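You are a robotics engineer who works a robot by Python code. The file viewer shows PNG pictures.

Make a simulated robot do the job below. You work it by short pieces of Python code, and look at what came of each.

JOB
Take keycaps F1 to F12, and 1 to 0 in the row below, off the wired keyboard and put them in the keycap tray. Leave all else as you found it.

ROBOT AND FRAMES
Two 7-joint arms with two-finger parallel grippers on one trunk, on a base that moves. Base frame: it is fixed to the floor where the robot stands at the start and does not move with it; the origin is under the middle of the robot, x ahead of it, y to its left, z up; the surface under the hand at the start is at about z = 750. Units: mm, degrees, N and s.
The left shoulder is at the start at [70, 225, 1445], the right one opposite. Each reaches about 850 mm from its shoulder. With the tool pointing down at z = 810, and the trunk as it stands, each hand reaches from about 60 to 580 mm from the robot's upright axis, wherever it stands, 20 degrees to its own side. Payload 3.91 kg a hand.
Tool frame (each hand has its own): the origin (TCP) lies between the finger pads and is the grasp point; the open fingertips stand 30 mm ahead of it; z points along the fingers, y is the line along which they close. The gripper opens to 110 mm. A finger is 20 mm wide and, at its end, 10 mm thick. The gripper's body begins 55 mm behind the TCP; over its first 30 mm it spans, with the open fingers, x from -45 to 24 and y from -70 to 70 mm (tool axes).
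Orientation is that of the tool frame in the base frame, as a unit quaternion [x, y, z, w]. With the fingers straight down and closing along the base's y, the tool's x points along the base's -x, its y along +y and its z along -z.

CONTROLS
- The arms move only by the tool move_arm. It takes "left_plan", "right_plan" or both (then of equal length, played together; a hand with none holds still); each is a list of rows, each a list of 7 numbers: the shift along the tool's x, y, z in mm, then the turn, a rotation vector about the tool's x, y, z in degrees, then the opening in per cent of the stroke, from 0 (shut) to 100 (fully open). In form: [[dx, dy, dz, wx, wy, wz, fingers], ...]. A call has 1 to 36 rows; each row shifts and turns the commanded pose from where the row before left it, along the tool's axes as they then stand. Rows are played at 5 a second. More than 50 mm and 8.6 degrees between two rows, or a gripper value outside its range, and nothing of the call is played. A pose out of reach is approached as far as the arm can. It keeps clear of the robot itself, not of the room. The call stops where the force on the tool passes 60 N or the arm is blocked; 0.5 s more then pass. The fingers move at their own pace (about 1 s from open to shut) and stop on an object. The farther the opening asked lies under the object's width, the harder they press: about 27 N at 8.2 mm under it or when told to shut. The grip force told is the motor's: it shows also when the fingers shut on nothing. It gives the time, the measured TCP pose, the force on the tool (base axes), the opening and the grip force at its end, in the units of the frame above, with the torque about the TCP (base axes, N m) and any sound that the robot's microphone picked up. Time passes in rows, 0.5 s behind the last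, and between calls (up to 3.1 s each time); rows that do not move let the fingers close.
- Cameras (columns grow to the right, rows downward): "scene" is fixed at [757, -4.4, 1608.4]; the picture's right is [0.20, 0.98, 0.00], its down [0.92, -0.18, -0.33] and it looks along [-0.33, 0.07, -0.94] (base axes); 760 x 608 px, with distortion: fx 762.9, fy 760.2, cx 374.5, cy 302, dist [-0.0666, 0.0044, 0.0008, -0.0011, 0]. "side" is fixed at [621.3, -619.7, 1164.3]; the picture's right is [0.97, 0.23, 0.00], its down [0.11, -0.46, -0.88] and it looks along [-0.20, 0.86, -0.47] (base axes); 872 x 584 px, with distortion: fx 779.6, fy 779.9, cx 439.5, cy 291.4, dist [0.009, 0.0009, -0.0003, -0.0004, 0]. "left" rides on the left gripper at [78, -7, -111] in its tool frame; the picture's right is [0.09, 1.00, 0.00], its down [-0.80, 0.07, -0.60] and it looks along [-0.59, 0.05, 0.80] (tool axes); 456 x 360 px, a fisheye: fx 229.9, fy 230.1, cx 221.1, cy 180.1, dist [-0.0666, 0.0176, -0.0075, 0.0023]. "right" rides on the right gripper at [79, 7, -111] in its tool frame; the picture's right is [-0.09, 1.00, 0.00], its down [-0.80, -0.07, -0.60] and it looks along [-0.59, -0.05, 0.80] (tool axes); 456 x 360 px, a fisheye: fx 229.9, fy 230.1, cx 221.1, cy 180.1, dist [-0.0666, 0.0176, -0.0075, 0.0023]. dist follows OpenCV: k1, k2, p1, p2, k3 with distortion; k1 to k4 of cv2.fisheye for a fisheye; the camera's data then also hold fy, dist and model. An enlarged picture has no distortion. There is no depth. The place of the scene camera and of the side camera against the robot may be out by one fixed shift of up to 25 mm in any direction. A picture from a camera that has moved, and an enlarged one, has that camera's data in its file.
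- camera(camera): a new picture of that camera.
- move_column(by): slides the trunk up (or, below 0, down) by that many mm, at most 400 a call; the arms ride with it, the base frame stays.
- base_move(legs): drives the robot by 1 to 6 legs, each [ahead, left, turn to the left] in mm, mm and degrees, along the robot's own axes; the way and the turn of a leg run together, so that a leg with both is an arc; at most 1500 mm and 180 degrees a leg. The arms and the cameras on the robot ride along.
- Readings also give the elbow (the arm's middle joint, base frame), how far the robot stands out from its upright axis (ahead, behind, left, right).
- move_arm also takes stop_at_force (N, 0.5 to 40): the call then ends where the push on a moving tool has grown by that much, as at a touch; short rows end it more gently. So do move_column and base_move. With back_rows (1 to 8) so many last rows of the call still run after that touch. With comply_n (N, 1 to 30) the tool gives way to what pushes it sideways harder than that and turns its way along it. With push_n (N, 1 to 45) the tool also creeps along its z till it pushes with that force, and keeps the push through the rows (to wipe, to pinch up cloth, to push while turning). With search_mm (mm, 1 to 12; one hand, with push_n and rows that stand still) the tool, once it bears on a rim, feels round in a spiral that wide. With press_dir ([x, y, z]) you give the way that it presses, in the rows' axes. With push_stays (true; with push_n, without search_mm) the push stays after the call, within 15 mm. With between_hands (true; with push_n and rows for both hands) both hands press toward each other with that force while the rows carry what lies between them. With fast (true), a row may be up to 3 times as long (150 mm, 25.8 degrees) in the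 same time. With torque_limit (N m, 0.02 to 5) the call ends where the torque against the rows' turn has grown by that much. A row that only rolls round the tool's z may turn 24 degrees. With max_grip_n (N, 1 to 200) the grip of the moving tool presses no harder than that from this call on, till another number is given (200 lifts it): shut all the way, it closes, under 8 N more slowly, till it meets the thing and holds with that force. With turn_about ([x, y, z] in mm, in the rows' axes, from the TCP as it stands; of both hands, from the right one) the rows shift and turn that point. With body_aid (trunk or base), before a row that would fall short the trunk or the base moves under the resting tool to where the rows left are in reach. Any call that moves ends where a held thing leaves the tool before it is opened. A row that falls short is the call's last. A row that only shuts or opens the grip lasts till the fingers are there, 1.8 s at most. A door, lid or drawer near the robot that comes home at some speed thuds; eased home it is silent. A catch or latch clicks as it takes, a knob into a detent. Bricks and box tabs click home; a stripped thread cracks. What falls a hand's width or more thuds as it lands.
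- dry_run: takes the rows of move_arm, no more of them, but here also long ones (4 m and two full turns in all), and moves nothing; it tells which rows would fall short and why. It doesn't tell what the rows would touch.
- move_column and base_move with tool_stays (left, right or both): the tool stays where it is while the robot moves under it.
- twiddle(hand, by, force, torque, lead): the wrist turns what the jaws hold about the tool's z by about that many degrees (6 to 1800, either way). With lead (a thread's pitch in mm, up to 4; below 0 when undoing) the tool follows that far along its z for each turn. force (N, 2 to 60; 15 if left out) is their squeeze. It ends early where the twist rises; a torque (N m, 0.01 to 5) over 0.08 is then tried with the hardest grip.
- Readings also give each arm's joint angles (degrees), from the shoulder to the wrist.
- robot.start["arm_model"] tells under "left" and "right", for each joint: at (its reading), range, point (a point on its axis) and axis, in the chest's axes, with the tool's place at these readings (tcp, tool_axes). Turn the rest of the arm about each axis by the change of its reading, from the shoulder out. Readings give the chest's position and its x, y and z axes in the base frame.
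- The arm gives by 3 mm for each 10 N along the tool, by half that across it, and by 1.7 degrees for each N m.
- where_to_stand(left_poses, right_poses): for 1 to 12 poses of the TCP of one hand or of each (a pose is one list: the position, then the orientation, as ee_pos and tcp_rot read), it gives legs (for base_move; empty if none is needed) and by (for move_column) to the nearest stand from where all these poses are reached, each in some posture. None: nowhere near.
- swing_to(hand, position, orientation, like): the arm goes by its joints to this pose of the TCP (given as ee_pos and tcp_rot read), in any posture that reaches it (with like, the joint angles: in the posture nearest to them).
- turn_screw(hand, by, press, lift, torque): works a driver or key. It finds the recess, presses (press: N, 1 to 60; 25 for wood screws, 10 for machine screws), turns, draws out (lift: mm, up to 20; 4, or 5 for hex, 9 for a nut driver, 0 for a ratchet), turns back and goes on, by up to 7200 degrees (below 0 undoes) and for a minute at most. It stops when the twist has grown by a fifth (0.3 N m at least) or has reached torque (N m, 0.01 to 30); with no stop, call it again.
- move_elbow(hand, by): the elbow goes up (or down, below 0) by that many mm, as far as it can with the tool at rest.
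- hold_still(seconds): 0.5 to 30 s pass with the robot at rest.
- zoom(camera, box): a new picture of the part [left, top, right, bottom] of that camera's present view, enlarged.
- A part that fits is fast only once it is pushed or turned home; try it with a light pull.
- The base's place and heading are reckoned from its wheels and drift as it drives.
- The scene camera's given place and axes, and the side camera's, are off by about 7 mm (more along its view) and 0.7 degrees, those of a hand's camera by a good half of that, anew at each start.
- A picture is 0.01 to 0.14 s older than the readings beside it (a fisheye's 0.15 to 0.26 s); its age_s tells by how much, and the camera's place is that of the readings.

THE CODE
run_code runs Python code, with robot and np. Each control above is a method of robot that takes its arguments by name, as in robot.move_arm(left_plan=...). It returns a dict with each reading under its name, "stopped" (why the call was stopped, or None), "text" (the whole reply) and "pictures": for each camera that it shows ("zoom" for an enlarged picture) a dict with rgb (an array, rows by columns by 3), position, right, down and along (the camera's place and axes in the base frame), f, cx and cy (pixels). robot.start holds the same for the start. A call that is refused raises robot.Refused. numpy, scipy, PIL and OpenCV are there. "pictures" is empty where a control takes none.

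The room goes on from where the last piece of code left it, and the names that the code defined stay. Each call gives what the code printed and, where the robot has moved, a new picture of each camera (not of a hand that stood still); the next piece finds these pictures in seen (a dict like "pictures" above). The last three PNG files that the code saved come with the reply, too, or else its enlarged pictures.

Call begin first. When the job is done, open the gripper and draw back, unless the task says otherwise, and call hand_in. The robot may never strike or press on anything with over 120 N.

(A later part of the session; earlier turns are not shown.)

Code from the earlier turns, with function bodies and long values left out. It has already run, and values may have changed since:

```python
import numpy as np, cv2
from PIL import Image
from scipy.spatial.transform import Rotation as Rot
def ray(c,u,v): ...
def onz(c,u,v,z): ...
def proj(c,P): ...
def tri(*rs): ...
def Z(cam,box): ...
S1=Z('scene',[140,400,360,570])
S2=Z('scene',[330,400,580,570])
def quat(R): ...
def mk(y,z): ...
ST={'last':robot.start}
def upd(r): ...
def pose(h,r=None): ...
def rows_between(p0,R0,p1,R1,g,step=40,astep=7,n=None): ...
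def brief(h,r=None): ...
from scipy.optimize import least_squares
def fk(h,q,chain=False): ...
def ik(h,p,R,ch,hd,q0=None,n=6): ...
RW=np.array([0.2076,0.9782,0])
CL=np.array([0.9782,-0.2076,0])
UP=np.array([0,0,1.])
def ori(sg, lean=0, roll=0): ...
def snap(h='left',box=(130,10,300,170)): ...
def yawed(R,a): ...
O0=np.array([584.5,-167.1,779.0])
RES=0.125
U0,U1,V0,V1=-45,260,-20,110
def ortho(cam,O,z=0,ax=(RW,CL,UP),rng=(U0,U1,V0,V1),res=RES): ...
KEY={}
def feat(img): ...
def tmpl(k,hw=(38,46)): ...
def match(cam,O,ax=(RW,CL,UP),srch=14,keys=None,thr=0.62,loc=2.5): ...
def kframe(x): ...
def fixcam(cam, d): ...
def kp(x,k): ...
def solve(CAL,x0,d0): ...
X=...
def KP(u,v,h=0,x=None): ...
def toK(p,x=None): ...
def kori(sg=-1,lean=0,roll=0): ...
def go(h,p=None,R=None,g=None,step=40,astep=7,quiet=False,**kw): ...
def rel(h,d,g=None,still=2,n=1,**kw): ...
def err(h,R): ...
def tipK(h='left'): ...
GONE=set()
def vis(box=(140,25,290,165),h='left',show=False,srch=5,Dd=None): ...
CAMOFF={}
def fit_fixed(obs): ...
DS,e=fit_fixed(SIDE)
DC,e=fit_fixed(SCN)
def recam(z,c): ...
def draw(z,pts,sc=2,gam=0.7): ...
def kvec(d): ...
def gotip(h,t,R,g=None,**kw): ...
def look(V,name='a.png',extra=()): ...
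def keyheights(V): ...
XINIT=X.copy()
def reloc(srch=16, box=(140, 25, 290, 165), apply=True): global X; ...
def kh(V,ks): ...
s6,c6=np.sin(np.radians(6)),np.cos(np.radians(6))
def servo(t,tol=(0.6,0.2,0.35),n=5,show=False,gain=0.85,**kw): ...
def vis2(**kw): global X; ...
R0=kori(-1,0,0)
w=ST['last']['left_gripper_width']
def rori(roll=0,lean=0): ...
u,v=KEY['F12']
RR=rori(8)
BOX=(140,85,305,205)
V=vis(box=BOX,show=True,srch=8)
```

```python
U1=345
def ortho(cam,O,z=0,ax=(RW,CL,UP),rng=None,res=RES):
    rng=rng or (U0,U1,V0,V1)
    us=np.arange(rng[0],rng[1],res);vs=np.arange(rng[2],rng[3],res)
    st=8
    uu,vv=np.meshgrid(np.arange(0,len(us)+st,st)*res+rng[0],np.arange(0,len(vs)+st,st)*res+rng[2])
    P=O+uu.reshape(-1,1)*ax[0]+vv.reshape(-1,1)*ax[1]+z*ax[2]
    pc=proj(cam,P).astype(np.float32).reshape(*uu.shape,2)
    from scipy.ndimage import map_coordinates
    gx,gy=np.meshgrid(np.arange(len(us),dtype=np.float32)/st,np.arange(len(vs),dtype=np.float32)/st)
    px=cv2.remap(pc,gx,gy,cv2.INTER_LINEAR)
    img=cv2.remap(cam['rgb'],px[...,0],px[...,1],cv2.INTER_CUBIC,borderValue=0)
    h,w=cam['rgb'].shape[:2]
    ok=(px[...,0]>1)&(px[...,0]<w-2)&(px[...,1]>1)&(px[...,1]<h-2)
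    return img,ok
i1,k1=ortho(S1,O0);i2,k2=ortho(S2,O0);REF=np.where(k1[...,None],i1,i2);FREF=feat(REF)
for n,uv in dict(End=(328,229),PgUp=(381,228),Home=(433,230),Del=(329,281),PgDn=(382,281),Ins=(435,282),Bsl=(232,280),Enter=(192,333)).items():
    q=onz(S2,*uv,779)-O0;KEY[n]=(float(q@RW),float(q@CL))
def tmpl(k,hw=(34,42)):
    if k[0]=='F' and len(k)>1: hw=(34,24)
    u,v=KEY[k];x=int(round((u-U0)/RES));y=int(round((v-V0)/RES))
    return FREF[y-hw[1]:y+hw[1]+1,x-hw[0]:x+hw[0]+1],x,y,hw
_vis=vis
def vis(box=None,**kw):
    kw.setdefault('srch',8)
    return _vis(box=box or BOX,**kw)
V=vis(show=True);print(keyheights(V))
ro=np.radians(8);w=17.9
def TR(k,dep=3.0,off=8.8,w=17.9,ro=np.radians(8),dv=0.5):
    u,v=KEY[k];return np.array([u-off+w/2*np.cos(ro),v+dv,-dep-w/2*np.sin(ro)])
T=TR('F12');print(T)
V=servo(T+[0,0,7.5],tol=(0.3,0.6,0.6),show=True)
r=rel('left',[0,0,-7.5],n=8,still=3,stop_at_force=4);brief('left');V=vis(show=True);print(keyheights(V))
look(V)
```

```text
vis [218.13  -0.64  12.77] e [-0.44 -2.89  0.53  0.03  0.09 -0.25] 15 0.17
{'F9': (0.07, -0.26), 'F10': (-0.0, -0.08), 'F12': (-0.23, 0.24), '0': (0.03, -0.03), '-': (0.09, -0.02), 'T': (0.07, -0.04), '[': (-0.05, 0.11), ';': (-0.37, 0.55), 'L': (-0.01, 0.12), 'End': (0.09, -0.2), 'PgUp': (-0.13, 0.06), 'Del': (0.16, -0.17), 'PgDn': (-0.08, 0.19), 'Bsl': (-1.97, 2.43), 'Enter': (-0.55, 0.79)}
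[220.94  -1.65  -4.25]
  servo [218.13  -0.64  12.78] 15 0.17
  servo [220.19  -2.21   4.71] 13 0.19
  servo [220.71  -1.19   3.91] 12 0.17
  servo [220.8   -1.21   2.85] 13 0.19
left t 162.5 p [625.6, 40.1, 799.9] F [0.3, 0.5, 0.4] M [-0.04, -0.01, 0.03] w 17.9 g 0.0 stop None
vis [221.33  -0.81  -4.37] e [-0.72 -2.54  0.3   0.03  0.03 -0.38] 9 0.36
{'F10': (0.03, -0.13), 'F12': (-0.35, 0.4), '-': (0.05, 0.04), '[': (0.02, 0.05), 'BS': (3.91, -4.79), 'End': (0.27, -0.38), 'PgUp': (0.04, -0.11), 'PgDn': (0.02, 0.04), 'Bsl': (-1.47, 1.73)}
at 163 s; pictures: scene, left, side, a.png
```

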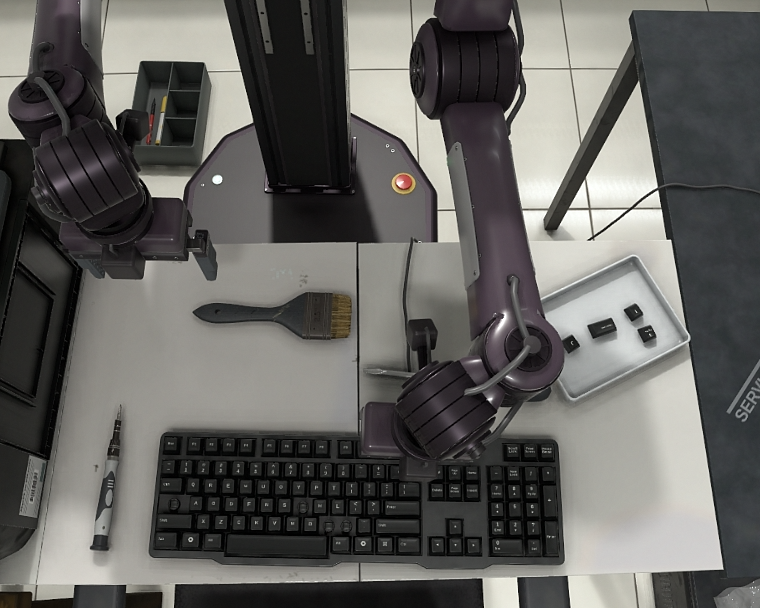

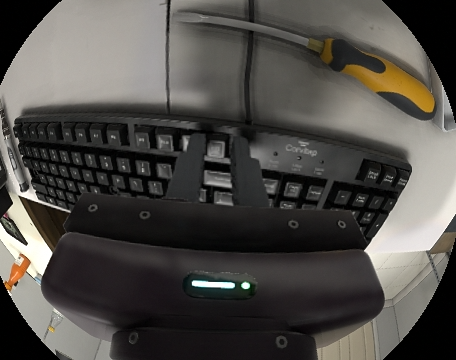

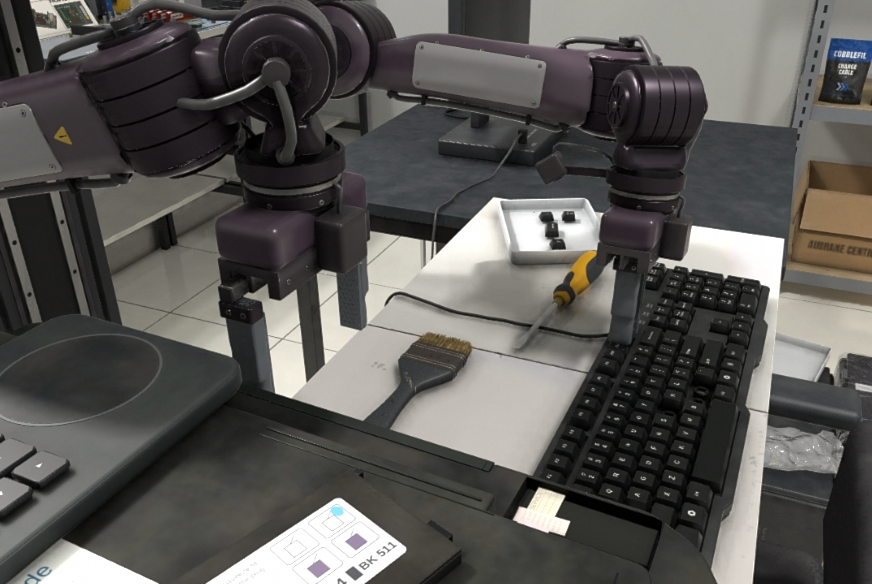

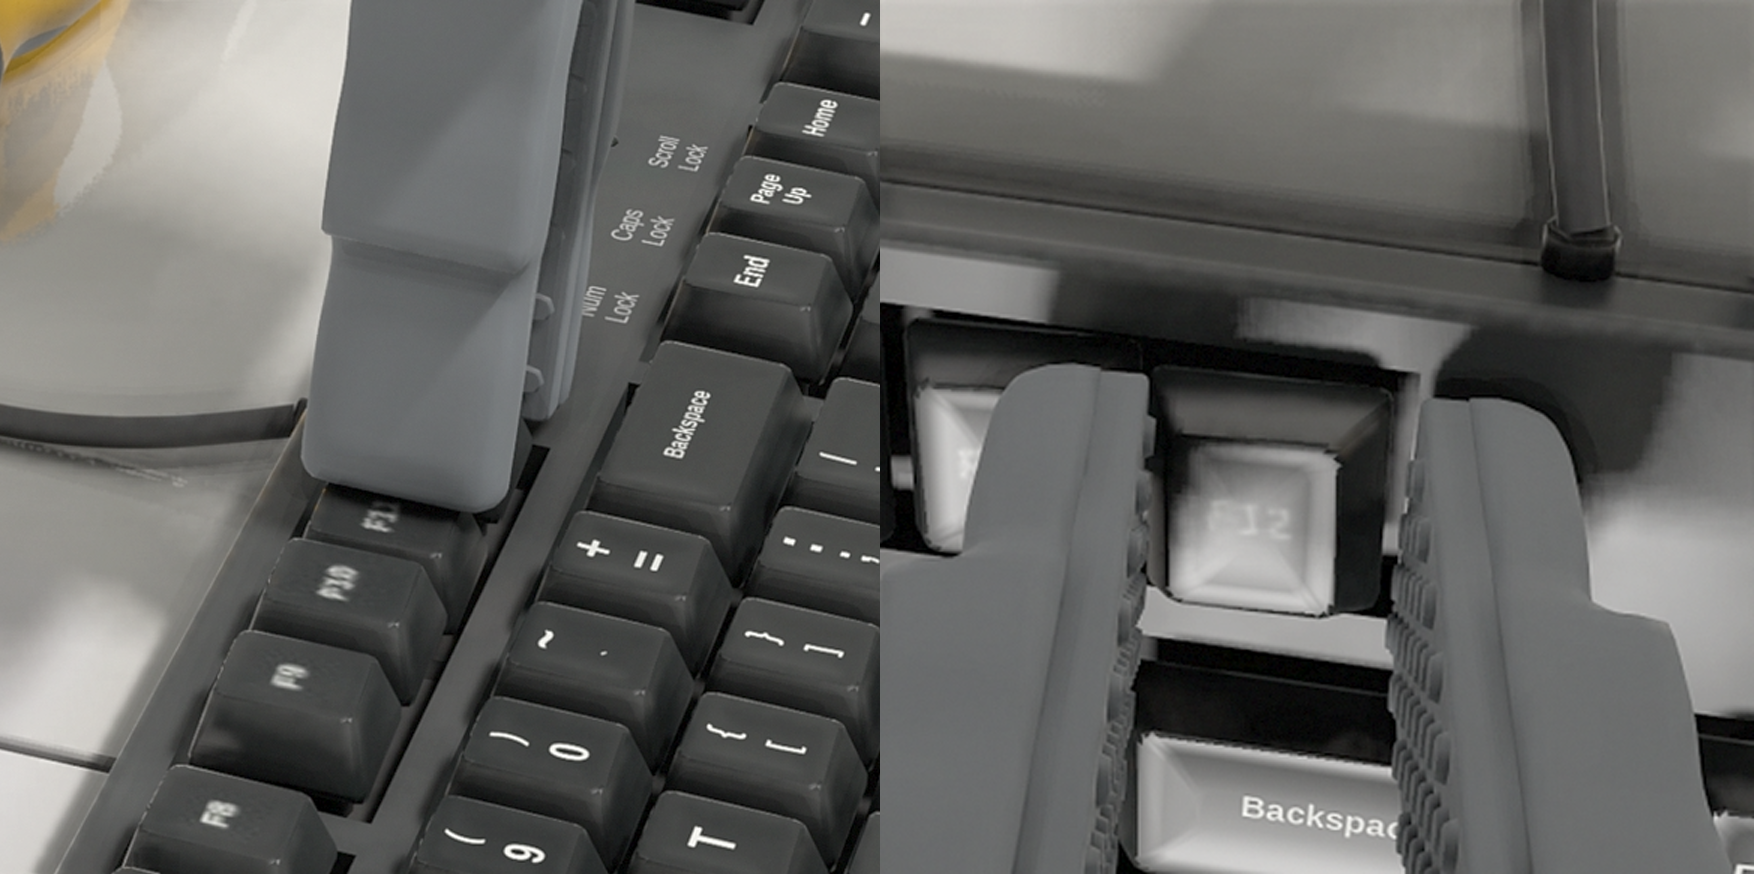

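```python
for k in ('BS','Bsl','Enter'): KEY.pop(k,None)
def line(tag,r,h='left'):
    print(tag,'F',r.get(h+'_mean force',r[h+'_ft_force']),'M',r[h+'_moment'],'w',r[h+'_gripper_width'],'g',r[h+'_grasp_force'],r['stopped'] or '',[l for l in r['text'].split('\n') if any(s in l.lower() for s in('sound','click','heard','thud','reach'))] or '')
def crop(): return draw(Z('left',[180,100,265,185]),[],1)
r=rel('left',kvec([-0.3,0,-0.6]),still=3);line('down',r)
r=rel('left',[0,0,0],g=11.8,still=4);line('close',r);ims=[crop()]
V=vis(show=True);print(keyheights(V))
if r['left_grasp_force']>2:
    for i in range(5):
        r=rel('left',[0,0,1.2],still=3);line(i,r);ims.append(crop())
while len(ims)<6: ims.append(ims[-1]*0)
Image.fromarray(np.vstack([np.hstack(ims[:3]),np.hstack(ims[3:6])])).save('a.png')
```

```text
down F [-0.56, -0.63, 1.0] M [-0.04, 0.03, 0.02] w 18.3 g 0.5  ['heard: click, click']
close F [-0.57, -0.56, 1.93] M [-0.06, 0.09, 0.05] w 14.1 g 2.8  ['heard: click, click']
vis [220.51  -2.02  -4.74] e [ 1.11 -2.03  0.87  0.02  0.02 -0.4 ] 6 0.12
{'F10': (-0.01, -0.08), '0': (0.04, -0.06), '-': (0.03, 0.1), '[': (-0.04, 0.11), 'End': (0.27, -0.34), 'PgUp': (-0.01, -0.01)}
0 F [0.05, 0.25, 1.41] M [0.0, -0.01, 0.05] w 13.2 g 0.5 stopped in row 3 (left hand): the held thing left the tool; the commanded pose is now the measured one ['heard: click, click']
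1 F [0.06, 0.08, 0.94] M [-0.02, 0.02, 0.0] w 13.1 g 0.2  
2 F [0.12, -0.25, 0.18] M [-0.03, 0.02, -0.02] w 13.1 g 0.2  
3 F [0.1, 0.06, -0.01] M [0.02, 0.03, -0.01] w 13.1 g 0.2  
4 F [0.35, 0.02, -0.01] M [0.02, -0.02, 0.03] w 13.1 g 0.1
at 170 s; pictures: scene, left, side, a.png
```

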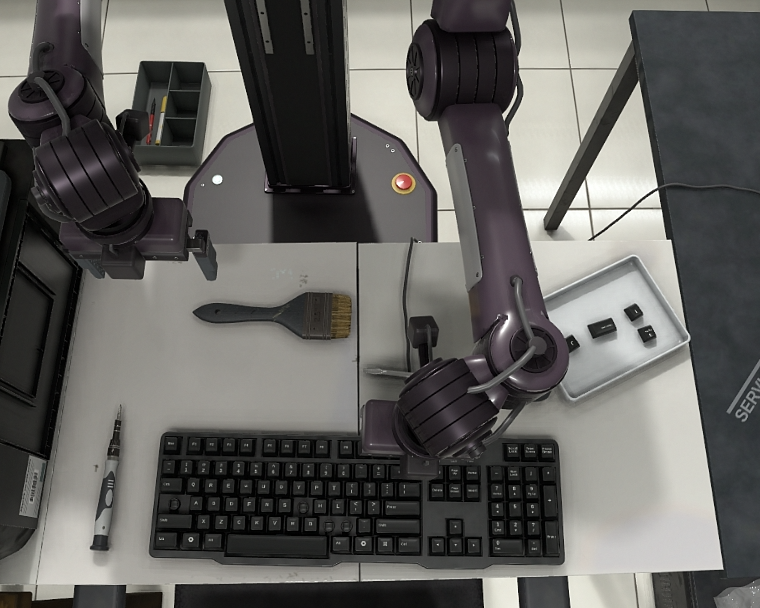

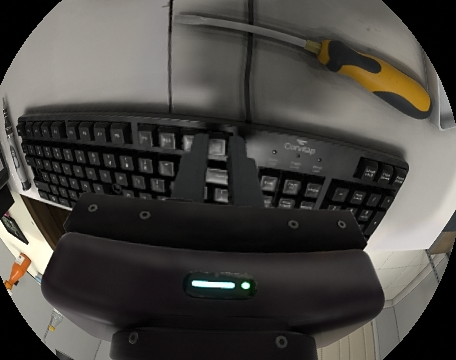

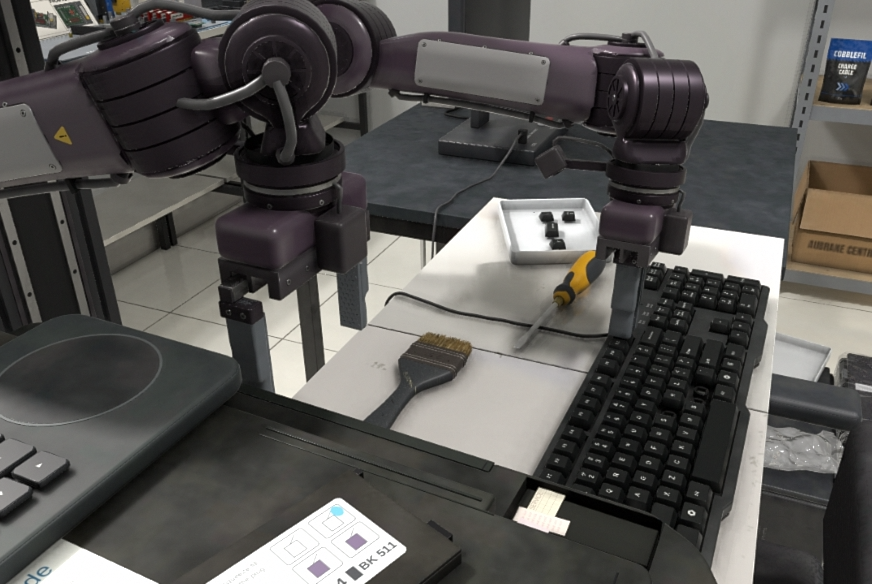

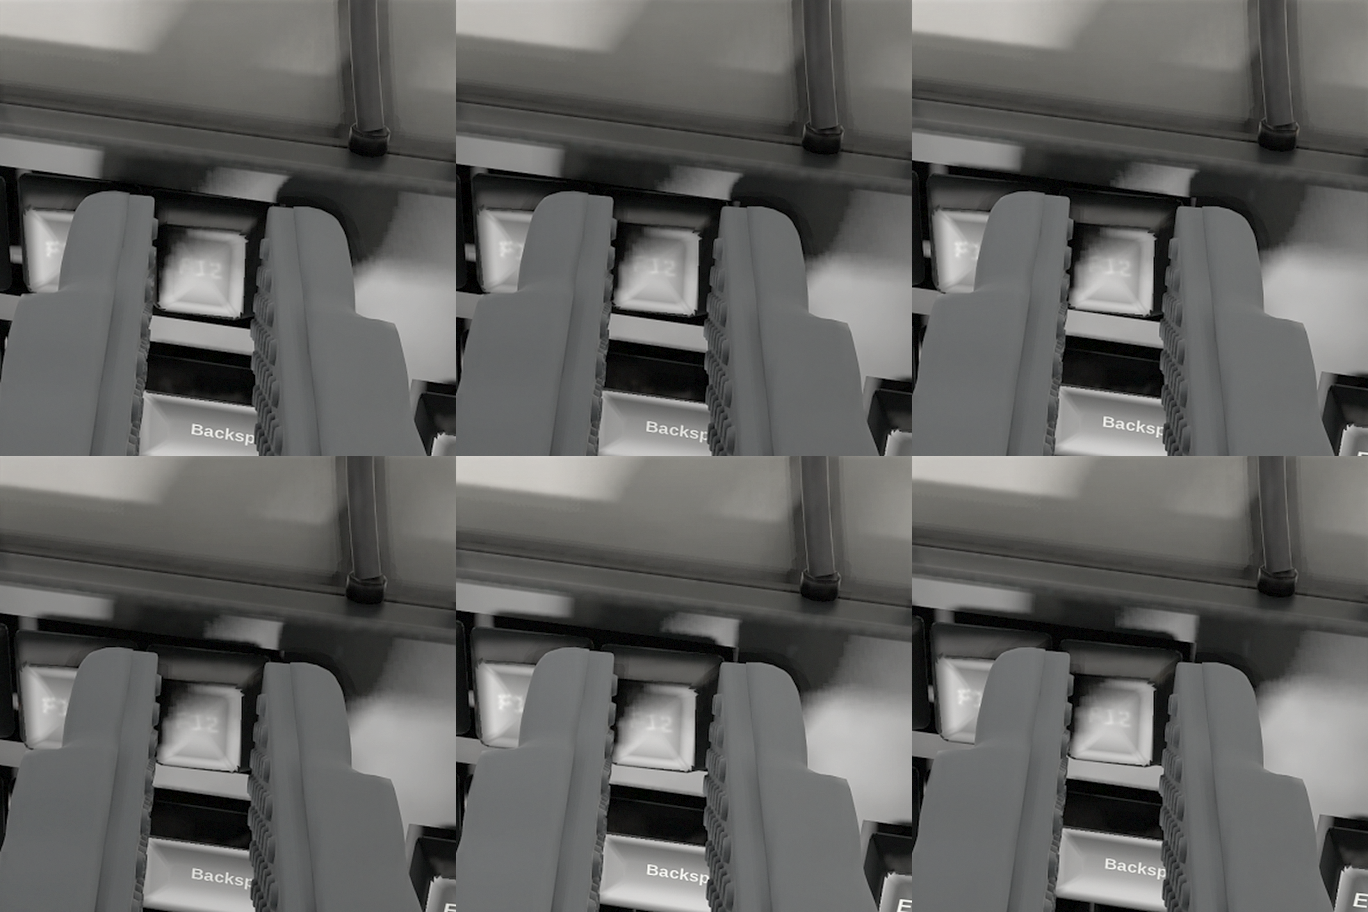

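```python
rel('left',[0,0,12],n=3,still=0)
gotip('left',[150,78,14],rori(0),g=60);rel('left',[0,0,0],still=3)
BOXV=(150,10,290,130)
V=vis(box=BOXV,show=True);print(keyheights(V))
def zreg(box,V,h='left'): return recam(Z(h,box),V['cam'])
c=proj({**seen['left'],**{a:V['cam'][a] for a in('position','right','down','along')}},KP(155,8,-4))[0];print(c)
ZA=zreg([c[0]-38,c[1]-38,c[0]+38,c[1]+38],V)
Image.fromarray(draw(ZA,[],2.4,0.55)).save('a.png')
Image.fromarray(draw(Z('scene',[350,345,476,420]),[],1.5)).save('b.png')
Image.fromarray(draw(Z('side',[495,270,605,365]),[],1.4)).save('c.png')
```

```text
left t 171.6 p [685.8, -51.7, 817.0] F [-0.4, -0.1, -0.3] M [-0.03, 0.0, -0.01] w 65.6 g 0.1 stop None
vis [147.7   76.07  12.59] e [-1.98 -1.4  -0.05 -0.02  0.06 -0.46] 21 0.13
{'F6': (0.04, -0.27), 'F7': (-0.0, -0.33), 'F8': (-0.01, -0.23), 'F9': (-0.07, -0.06), 'F10': (-0.04, -0.05), '7': (0.02, -0.06), '8': (0.01, -0.1), '9': (-0.13, 0.68), '0': (-0.03, -0.08), '-': (0.0, -0.02), 'O': (0.01, -0.01), 'Y': (-0.04, 0.15), 'P': (-0.12, 0.37), 'T': (0.1, -0.4), '[': (-0.02, 0.01), ']': (-0.0, 0.07), 'S': (0.04, 0.02), 'H': (-0.41, 1.17), 'L': (0.25, -0.56), ',': (0.08, -0.1), '.': (0.05, 0.02)}
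[235.33  51.29]
at 173 s; pictures: scene, left, side, a.png, b.png, c.png
```

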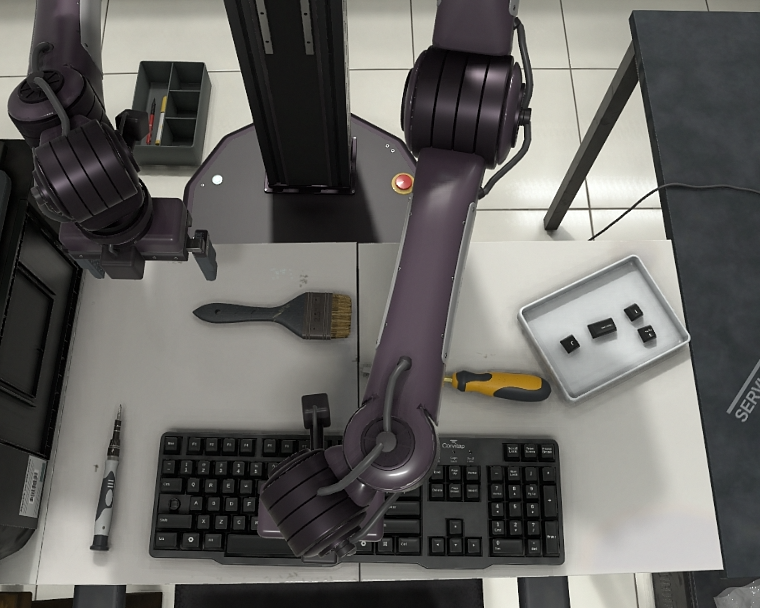

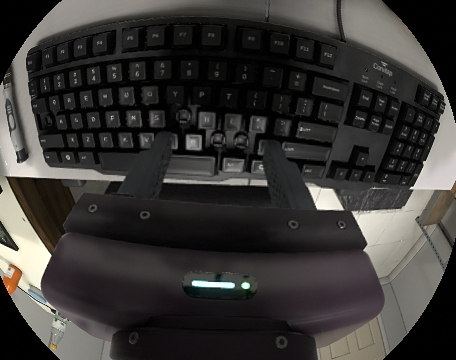

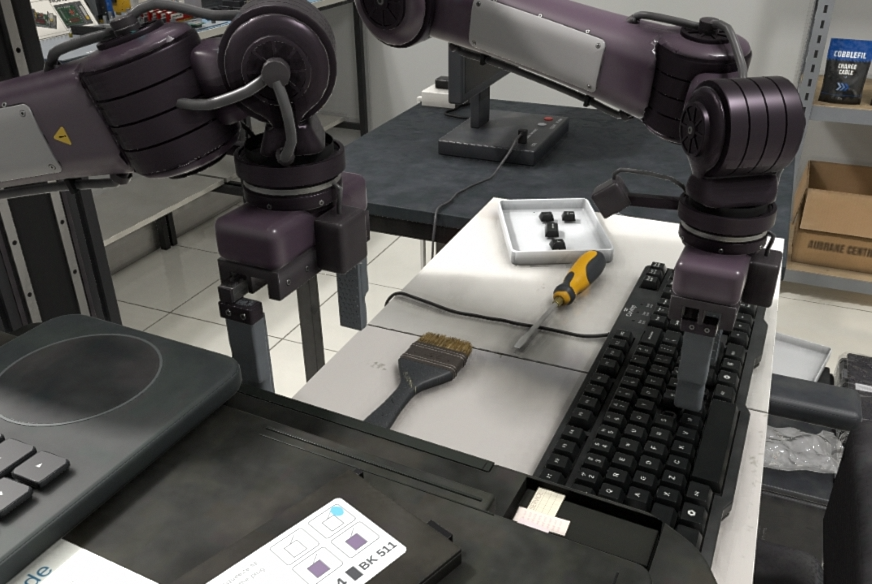

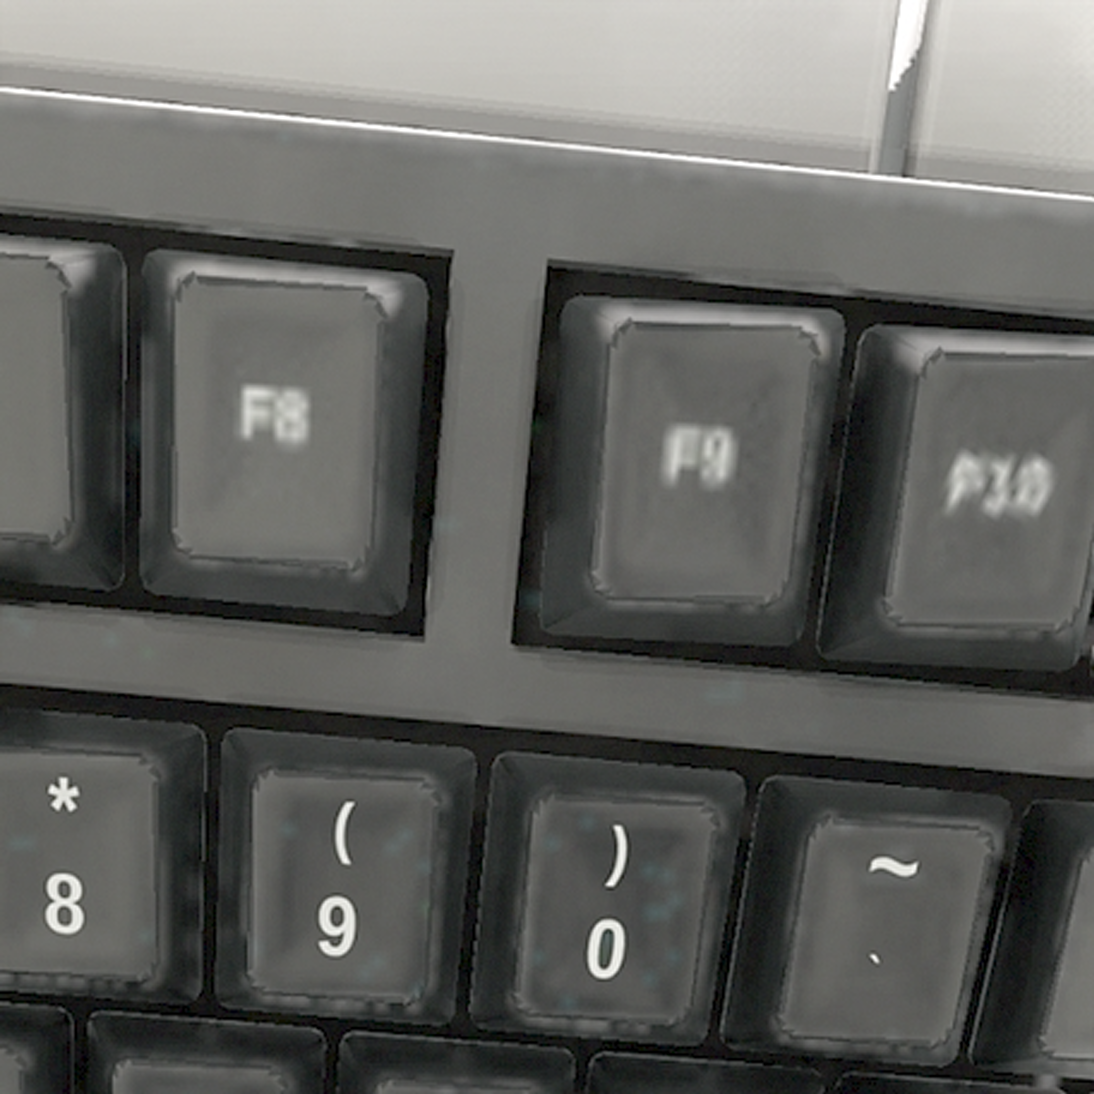

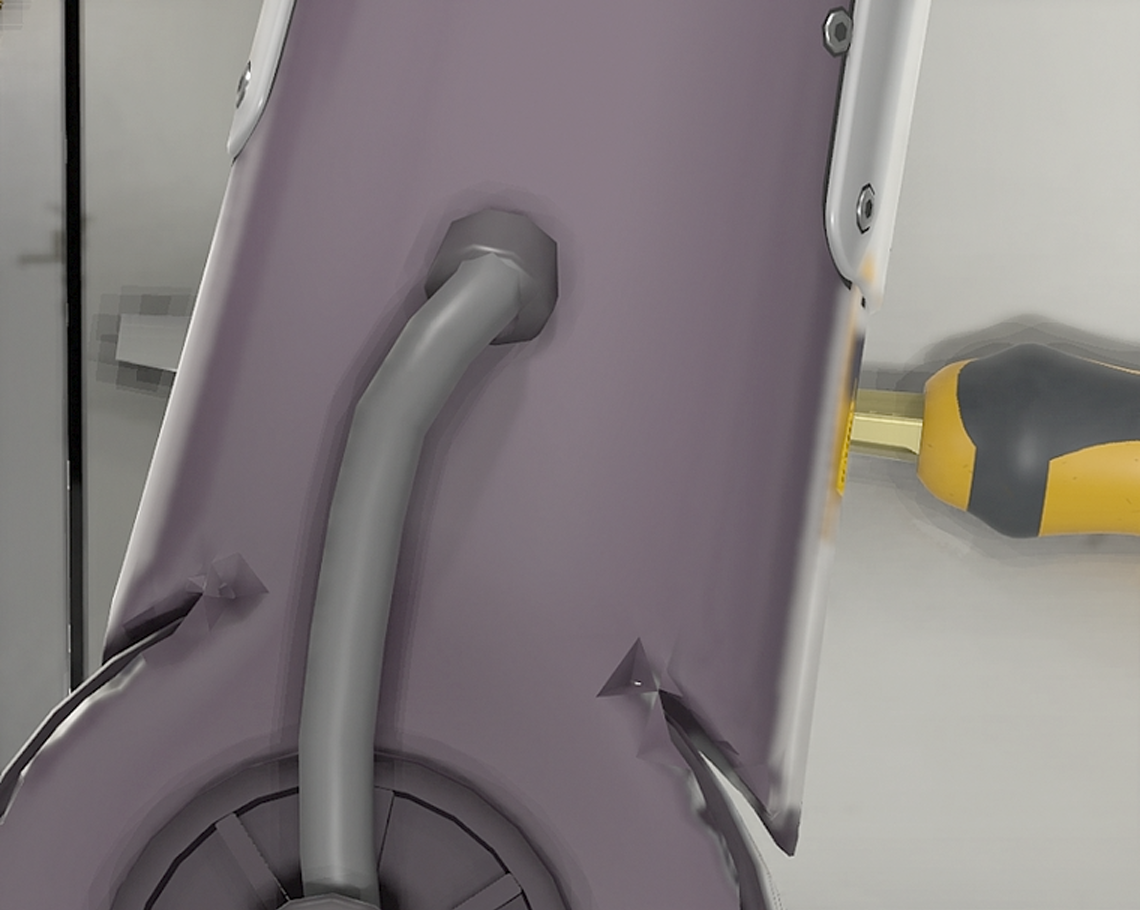

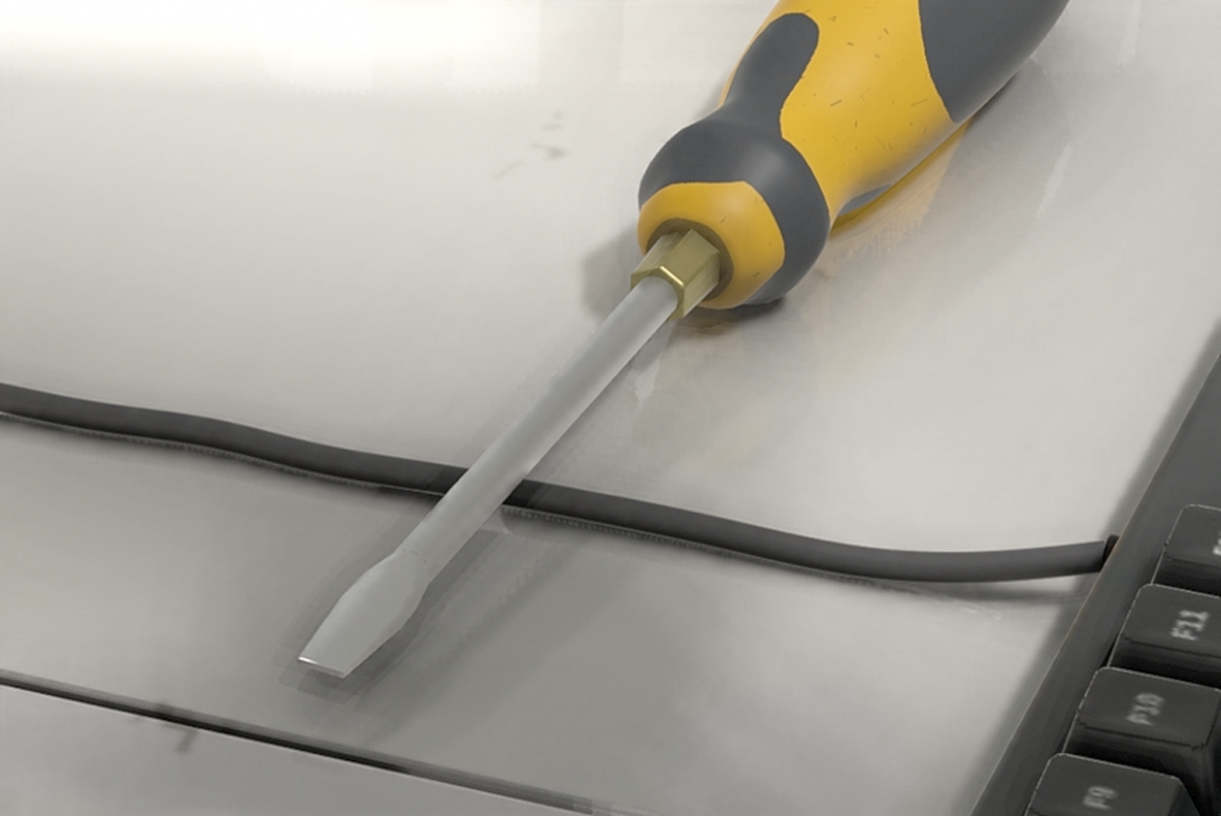

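```python
def regside(box):
    z=fixcam(Z('side',box),DS);O,ax=kframe(X)
    m,sh=match(z,O,ax,srch=8,loc=2,thr=0.55,keys=[k for k in KEY if k not in GONE]);ks=list(m)
    P=np.array([kp(X,k) for k in ks]);uv=np.array([m[k] for k in ks])
    def mv(e):
        c=dict(z);pv=P.mean(0);dR=Rot.from_euler('z',e[2],degrees=True).as_matrix()
        c['position']=pv+dR@(z['position']-pv)+[e[0],e[1],0]
        for a in ('right','down','along'): c[a]=dR@z[a]
        return c
    o=least_squares(lambda e:(proj(mv(e),P)-uv).ravel(),np.zeros(3),loss='soft_l1');print('side',len(ks),o.x,np.sqrt(np.mean(o.fun**2)))
    return mv(o.x)
ZB=regside([560,330,660,425])
Image.fromarray(draw(ZB,[],2,0.55)[100:1100,:1100]).save('a.png')
Image.fromarray(draw(zreg([165,95,255,160],V),[],2.4,0.55)).save('b.png')
Image.fromarray(draw(Z('side',[520,195,600,255]),[],1.5,0.8)).save('c.png')
```

```text
side 23 [-0.2   0.86 -0.42] 0.18792969035639034
at 173 s; pictures: a.png, b.png, c.png
```

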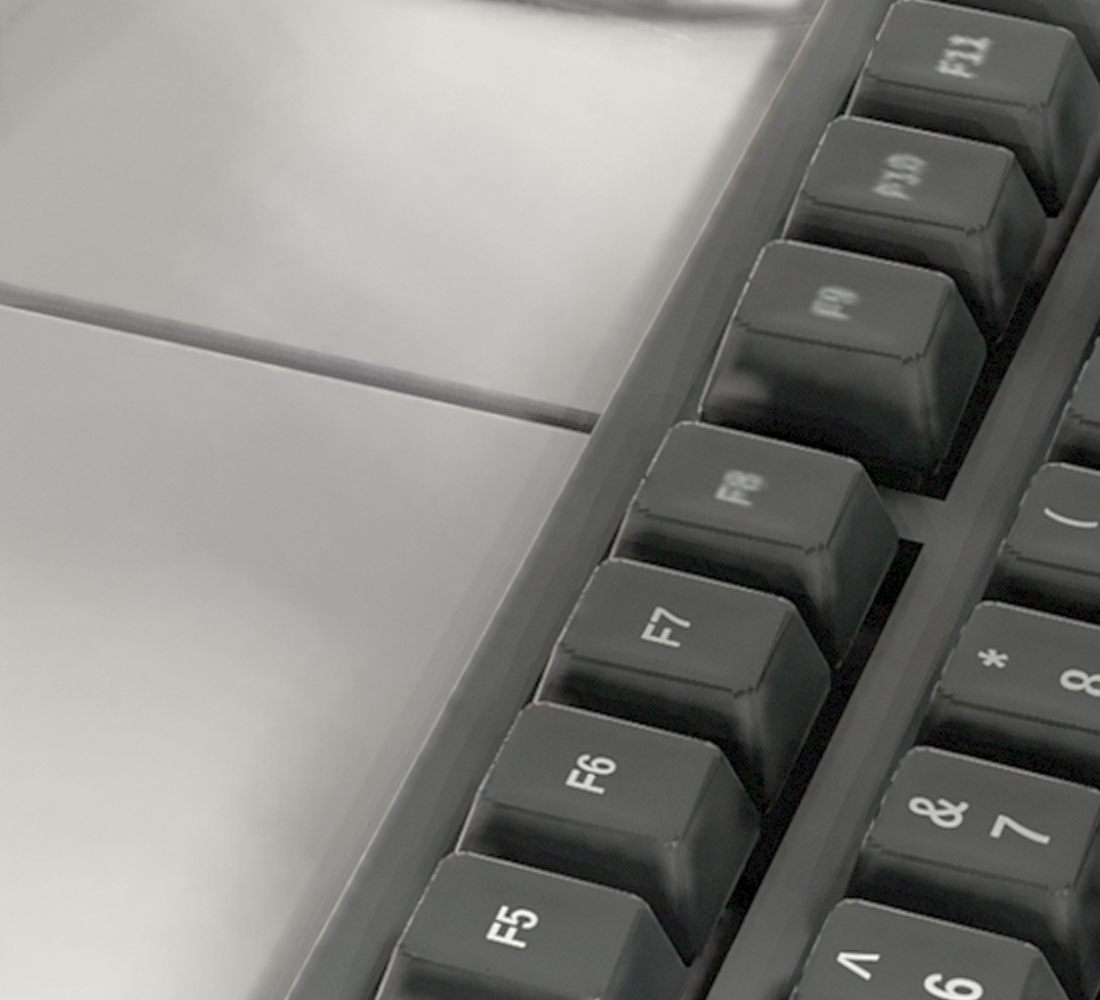

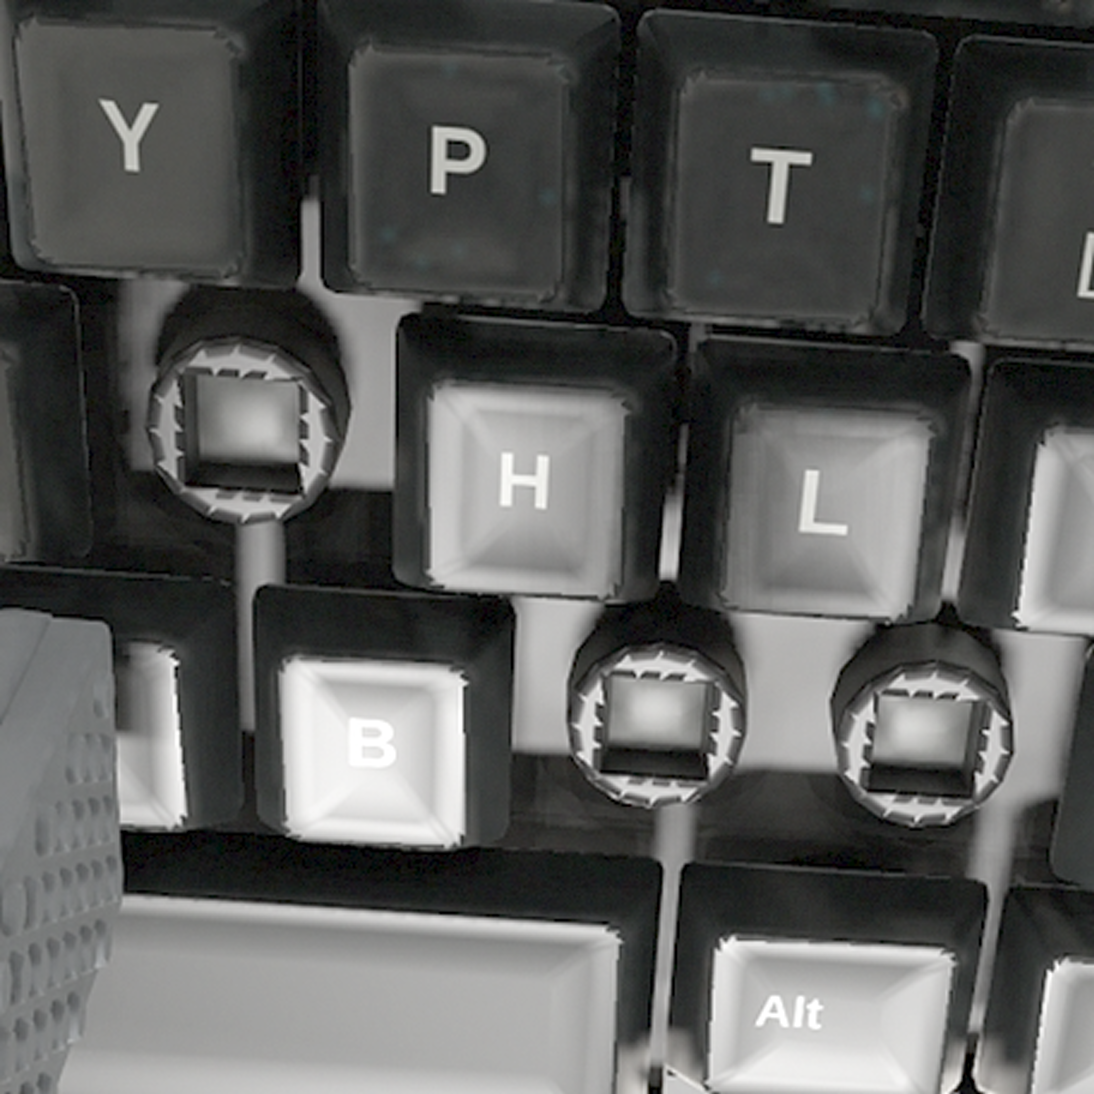

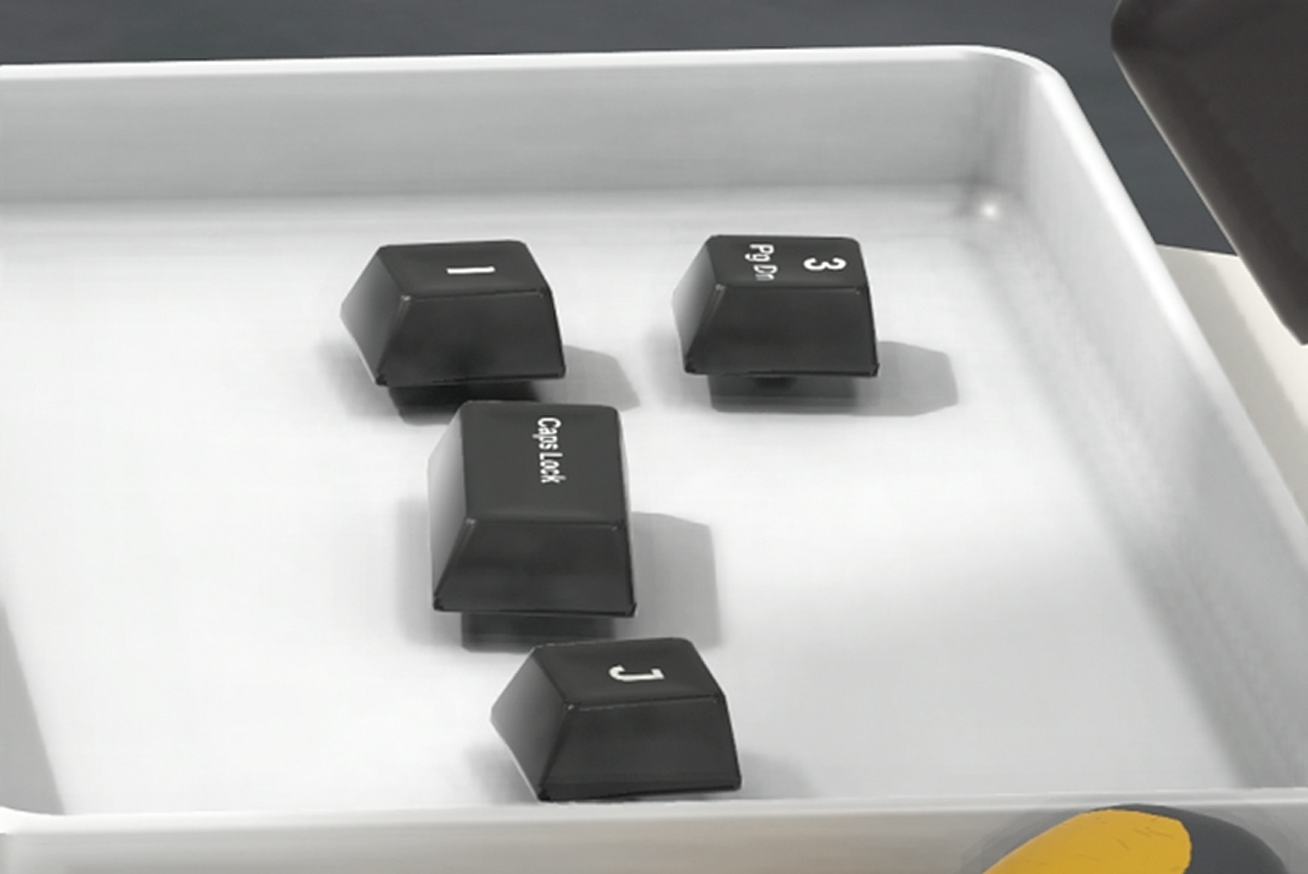

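```python
def rA(x,y,s=2.4): return ray(ZA,(x+.5)/s-.5,(y+.5)/s-.5)
def rB(x,y): return ray(ZB,(x+.5)/2-.5,(y+100+.5)/2-.5)
def onK(rr,h):
    o,d=rr;o2=toK(o);d2=toK(o+d)-o2;return o2+d2*(h-o2[2])/d2[2]
for n,a,b in (('well corner F9',(511,644),(945,500)),('well corner F8',(424,637),(921,544)),('F9 base -u far',(541,628),(933,473)),('F9 base +u far',(803,645),(986,355)),('F9 base -u near',(562,300),(700,418)),('F9 top -u far',(594,597),(915,360)),('F9 top -u near',(618,322),(731,320))):
    p,e=tri(rA(*a),rB(*b));print(n,toK(p),e)
print(KEY['F9'],KEY['0'])
for n,a in (('outer edge',(560,143)),('well near',(560,261)),('well near2',(440,249)),('F9 base near',(700,301)),('F8 base near',(290,259)),('well far',(600,651)),('num well',(600,735)),('0 base near',(600,761)),('num well',(300,710)),('9 base near',(300,734))):
    print(n,onK(rA(*a),-8.3))
```

```text
well corner F9 [154.53   8.58  -8.06] [0.15, 0.15]
well corner F8 [148.58   8.48  -8.19] [0.0, 0.0]
F9 base -u far [156.35   7.33  -7.21] [0.01, 0.01]
F9 base +u far [174.2    6.97  -7.9 ] [0.06, 0.06]
F9 base -u near [155.56  -9.74  -6.72] [0.02, 0.02]
F9 top -u far [158.95   4.82   0.3 ] [0.2, 0.2]
F9 top -u near [158.54  -8.74   0.28] [0.09, 0.09]
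(164.5, -2.30585) (162.66, 22.839181999999997)
outer edge [154.59 -17.16  -8.3 ]
well near [155.29 -11.7   -8.3 ]
well near2 [147.81 -11.72  -8.3 ]
F9 base near [164.28 -10.42  -8.3 ]
F8 base near [138.57 -10.57  -8.3 ]
well far [160.59   8.41  -8.3 ]
num well [161.27  13.3   -8.3 ]
0 base near [161.49  14.86  -8.3 ]
num well [140.41  13.35  -8.3 ]
9 base near [140.48  14.78  -8.3 ]
at 173 s; pictures: none, as the robot has not moved
```

```python
def kbpose(verbose=True,box=(140,400,420,580)):
    # keyboard pose from the scene camera
    global X
    z=fixcam(Z('scene',box),DC);O,ax=kframe(X)
    m,sh=match(z,O,ax,srch=14,loc=4,thr=0.6,keys=[k for k in KEY if k not in GONE]);ks=list(m);uv=np.array([m[k] for k in ks])
    def mkx(e):
        x=X.copy();x[:2]+=e[:2];x[5]+=e[2];return x
    o=least_squares(lambda e:(proj(z,[kp(mkx(e),k) for k in ks])-uv).ravel(),np.zeros(3),loss='soft_l1')
    X=mkx(o.x)
    if verbose: print('kb',len(ks),o.x,round(float(np.sqrt(np.mean(o.fun**2))),2),'off start',toK(KP(0,0),XINIT)[:2],toK(KP(400,0),XINIT)[:2]-[400,0])
gotip('left',[250,0,25],rori(0,0),g=2)
kbpose()
gotip('left',[250,-1,2],rori(0,0))
r=rel('left',[0,0,-13],n=13,still=0,stop_at_force=3);line('touch',r);print(tipK())
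r=rel('left',[0,0,-3],n=3,still=3);line('press',r)
for i in range(4):
    r=rel('left',-CL*3+RW*0.5,n=3,still=3);line('drag',r);kbpose()
```

```text
left t 174.1 p [633.8, 66.5, 831.3] F [0.7, -0.3, -1.2] M [0.0, -0.01, 0.0] w 1.7 g 0.1 stop None
kb 53 [ 1.17 -1.14  0.43] 0.04 off start [-2.08 10.82] [-2.09 12.69]
left t 174.8 p [629.3, 59.6, 807.8] F [0.5, -0.3, -0.5] M [-0.04, -0.03, -0.01] w 1.7 g 0.0 stop None
touch F [0.7, -0.4, -0.7] M [0.04, -0.01, 0.02] w 1.7 g 0.1 stopped in row 13 (left hand): the force on the tool changed by as much as was asked; the commanded pose now lies on the row's line, as far along as the tool got 
[246.04  -1.48  -8.66]
press F [-2.62, 0.05, 7.24] M [0.04, 0.04, -0.02] w 1.7 g 0.0  
drag F [3.72, -1.11, 6.67] M [0.02, -0.1, -0.01] w 1.6 g 0.1  
kb 53 [-0.14  0.02  0.07] 0.04 off start [-2.09 10.68] [-2.09 12.1 ]
drag F [2.8, -0.73, 4.75] M [0.01, -0.1, -0.01] w 1.7 g 0.0  
kb 53 [-1.19 -0.01  0.59] 0.04 off start [-2.33  9.51] [-2.34  6.8 ]
drag F [3.35, -1.57, 5.59] M [0.01, -0.1, -0.01] w 1.7 g 0.0  
kb 53 [-1.18  0.76  0.27] 0.04 off start [-1.82  8.2 ] [-1.85  3.61]
drag F [3.29, -2.08, 7.5] M [0.03, -0.08, -0.03] w 1.7 g 0.1  
kb 53 [-1.37  1.23  0.15] 0.04 off start [-0.89  6.62] [-0.92  1.01]
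at 184 s; pictures: scene, left, side, 319_zoom.png, 321_zoom.png, 323_zoom.png
```

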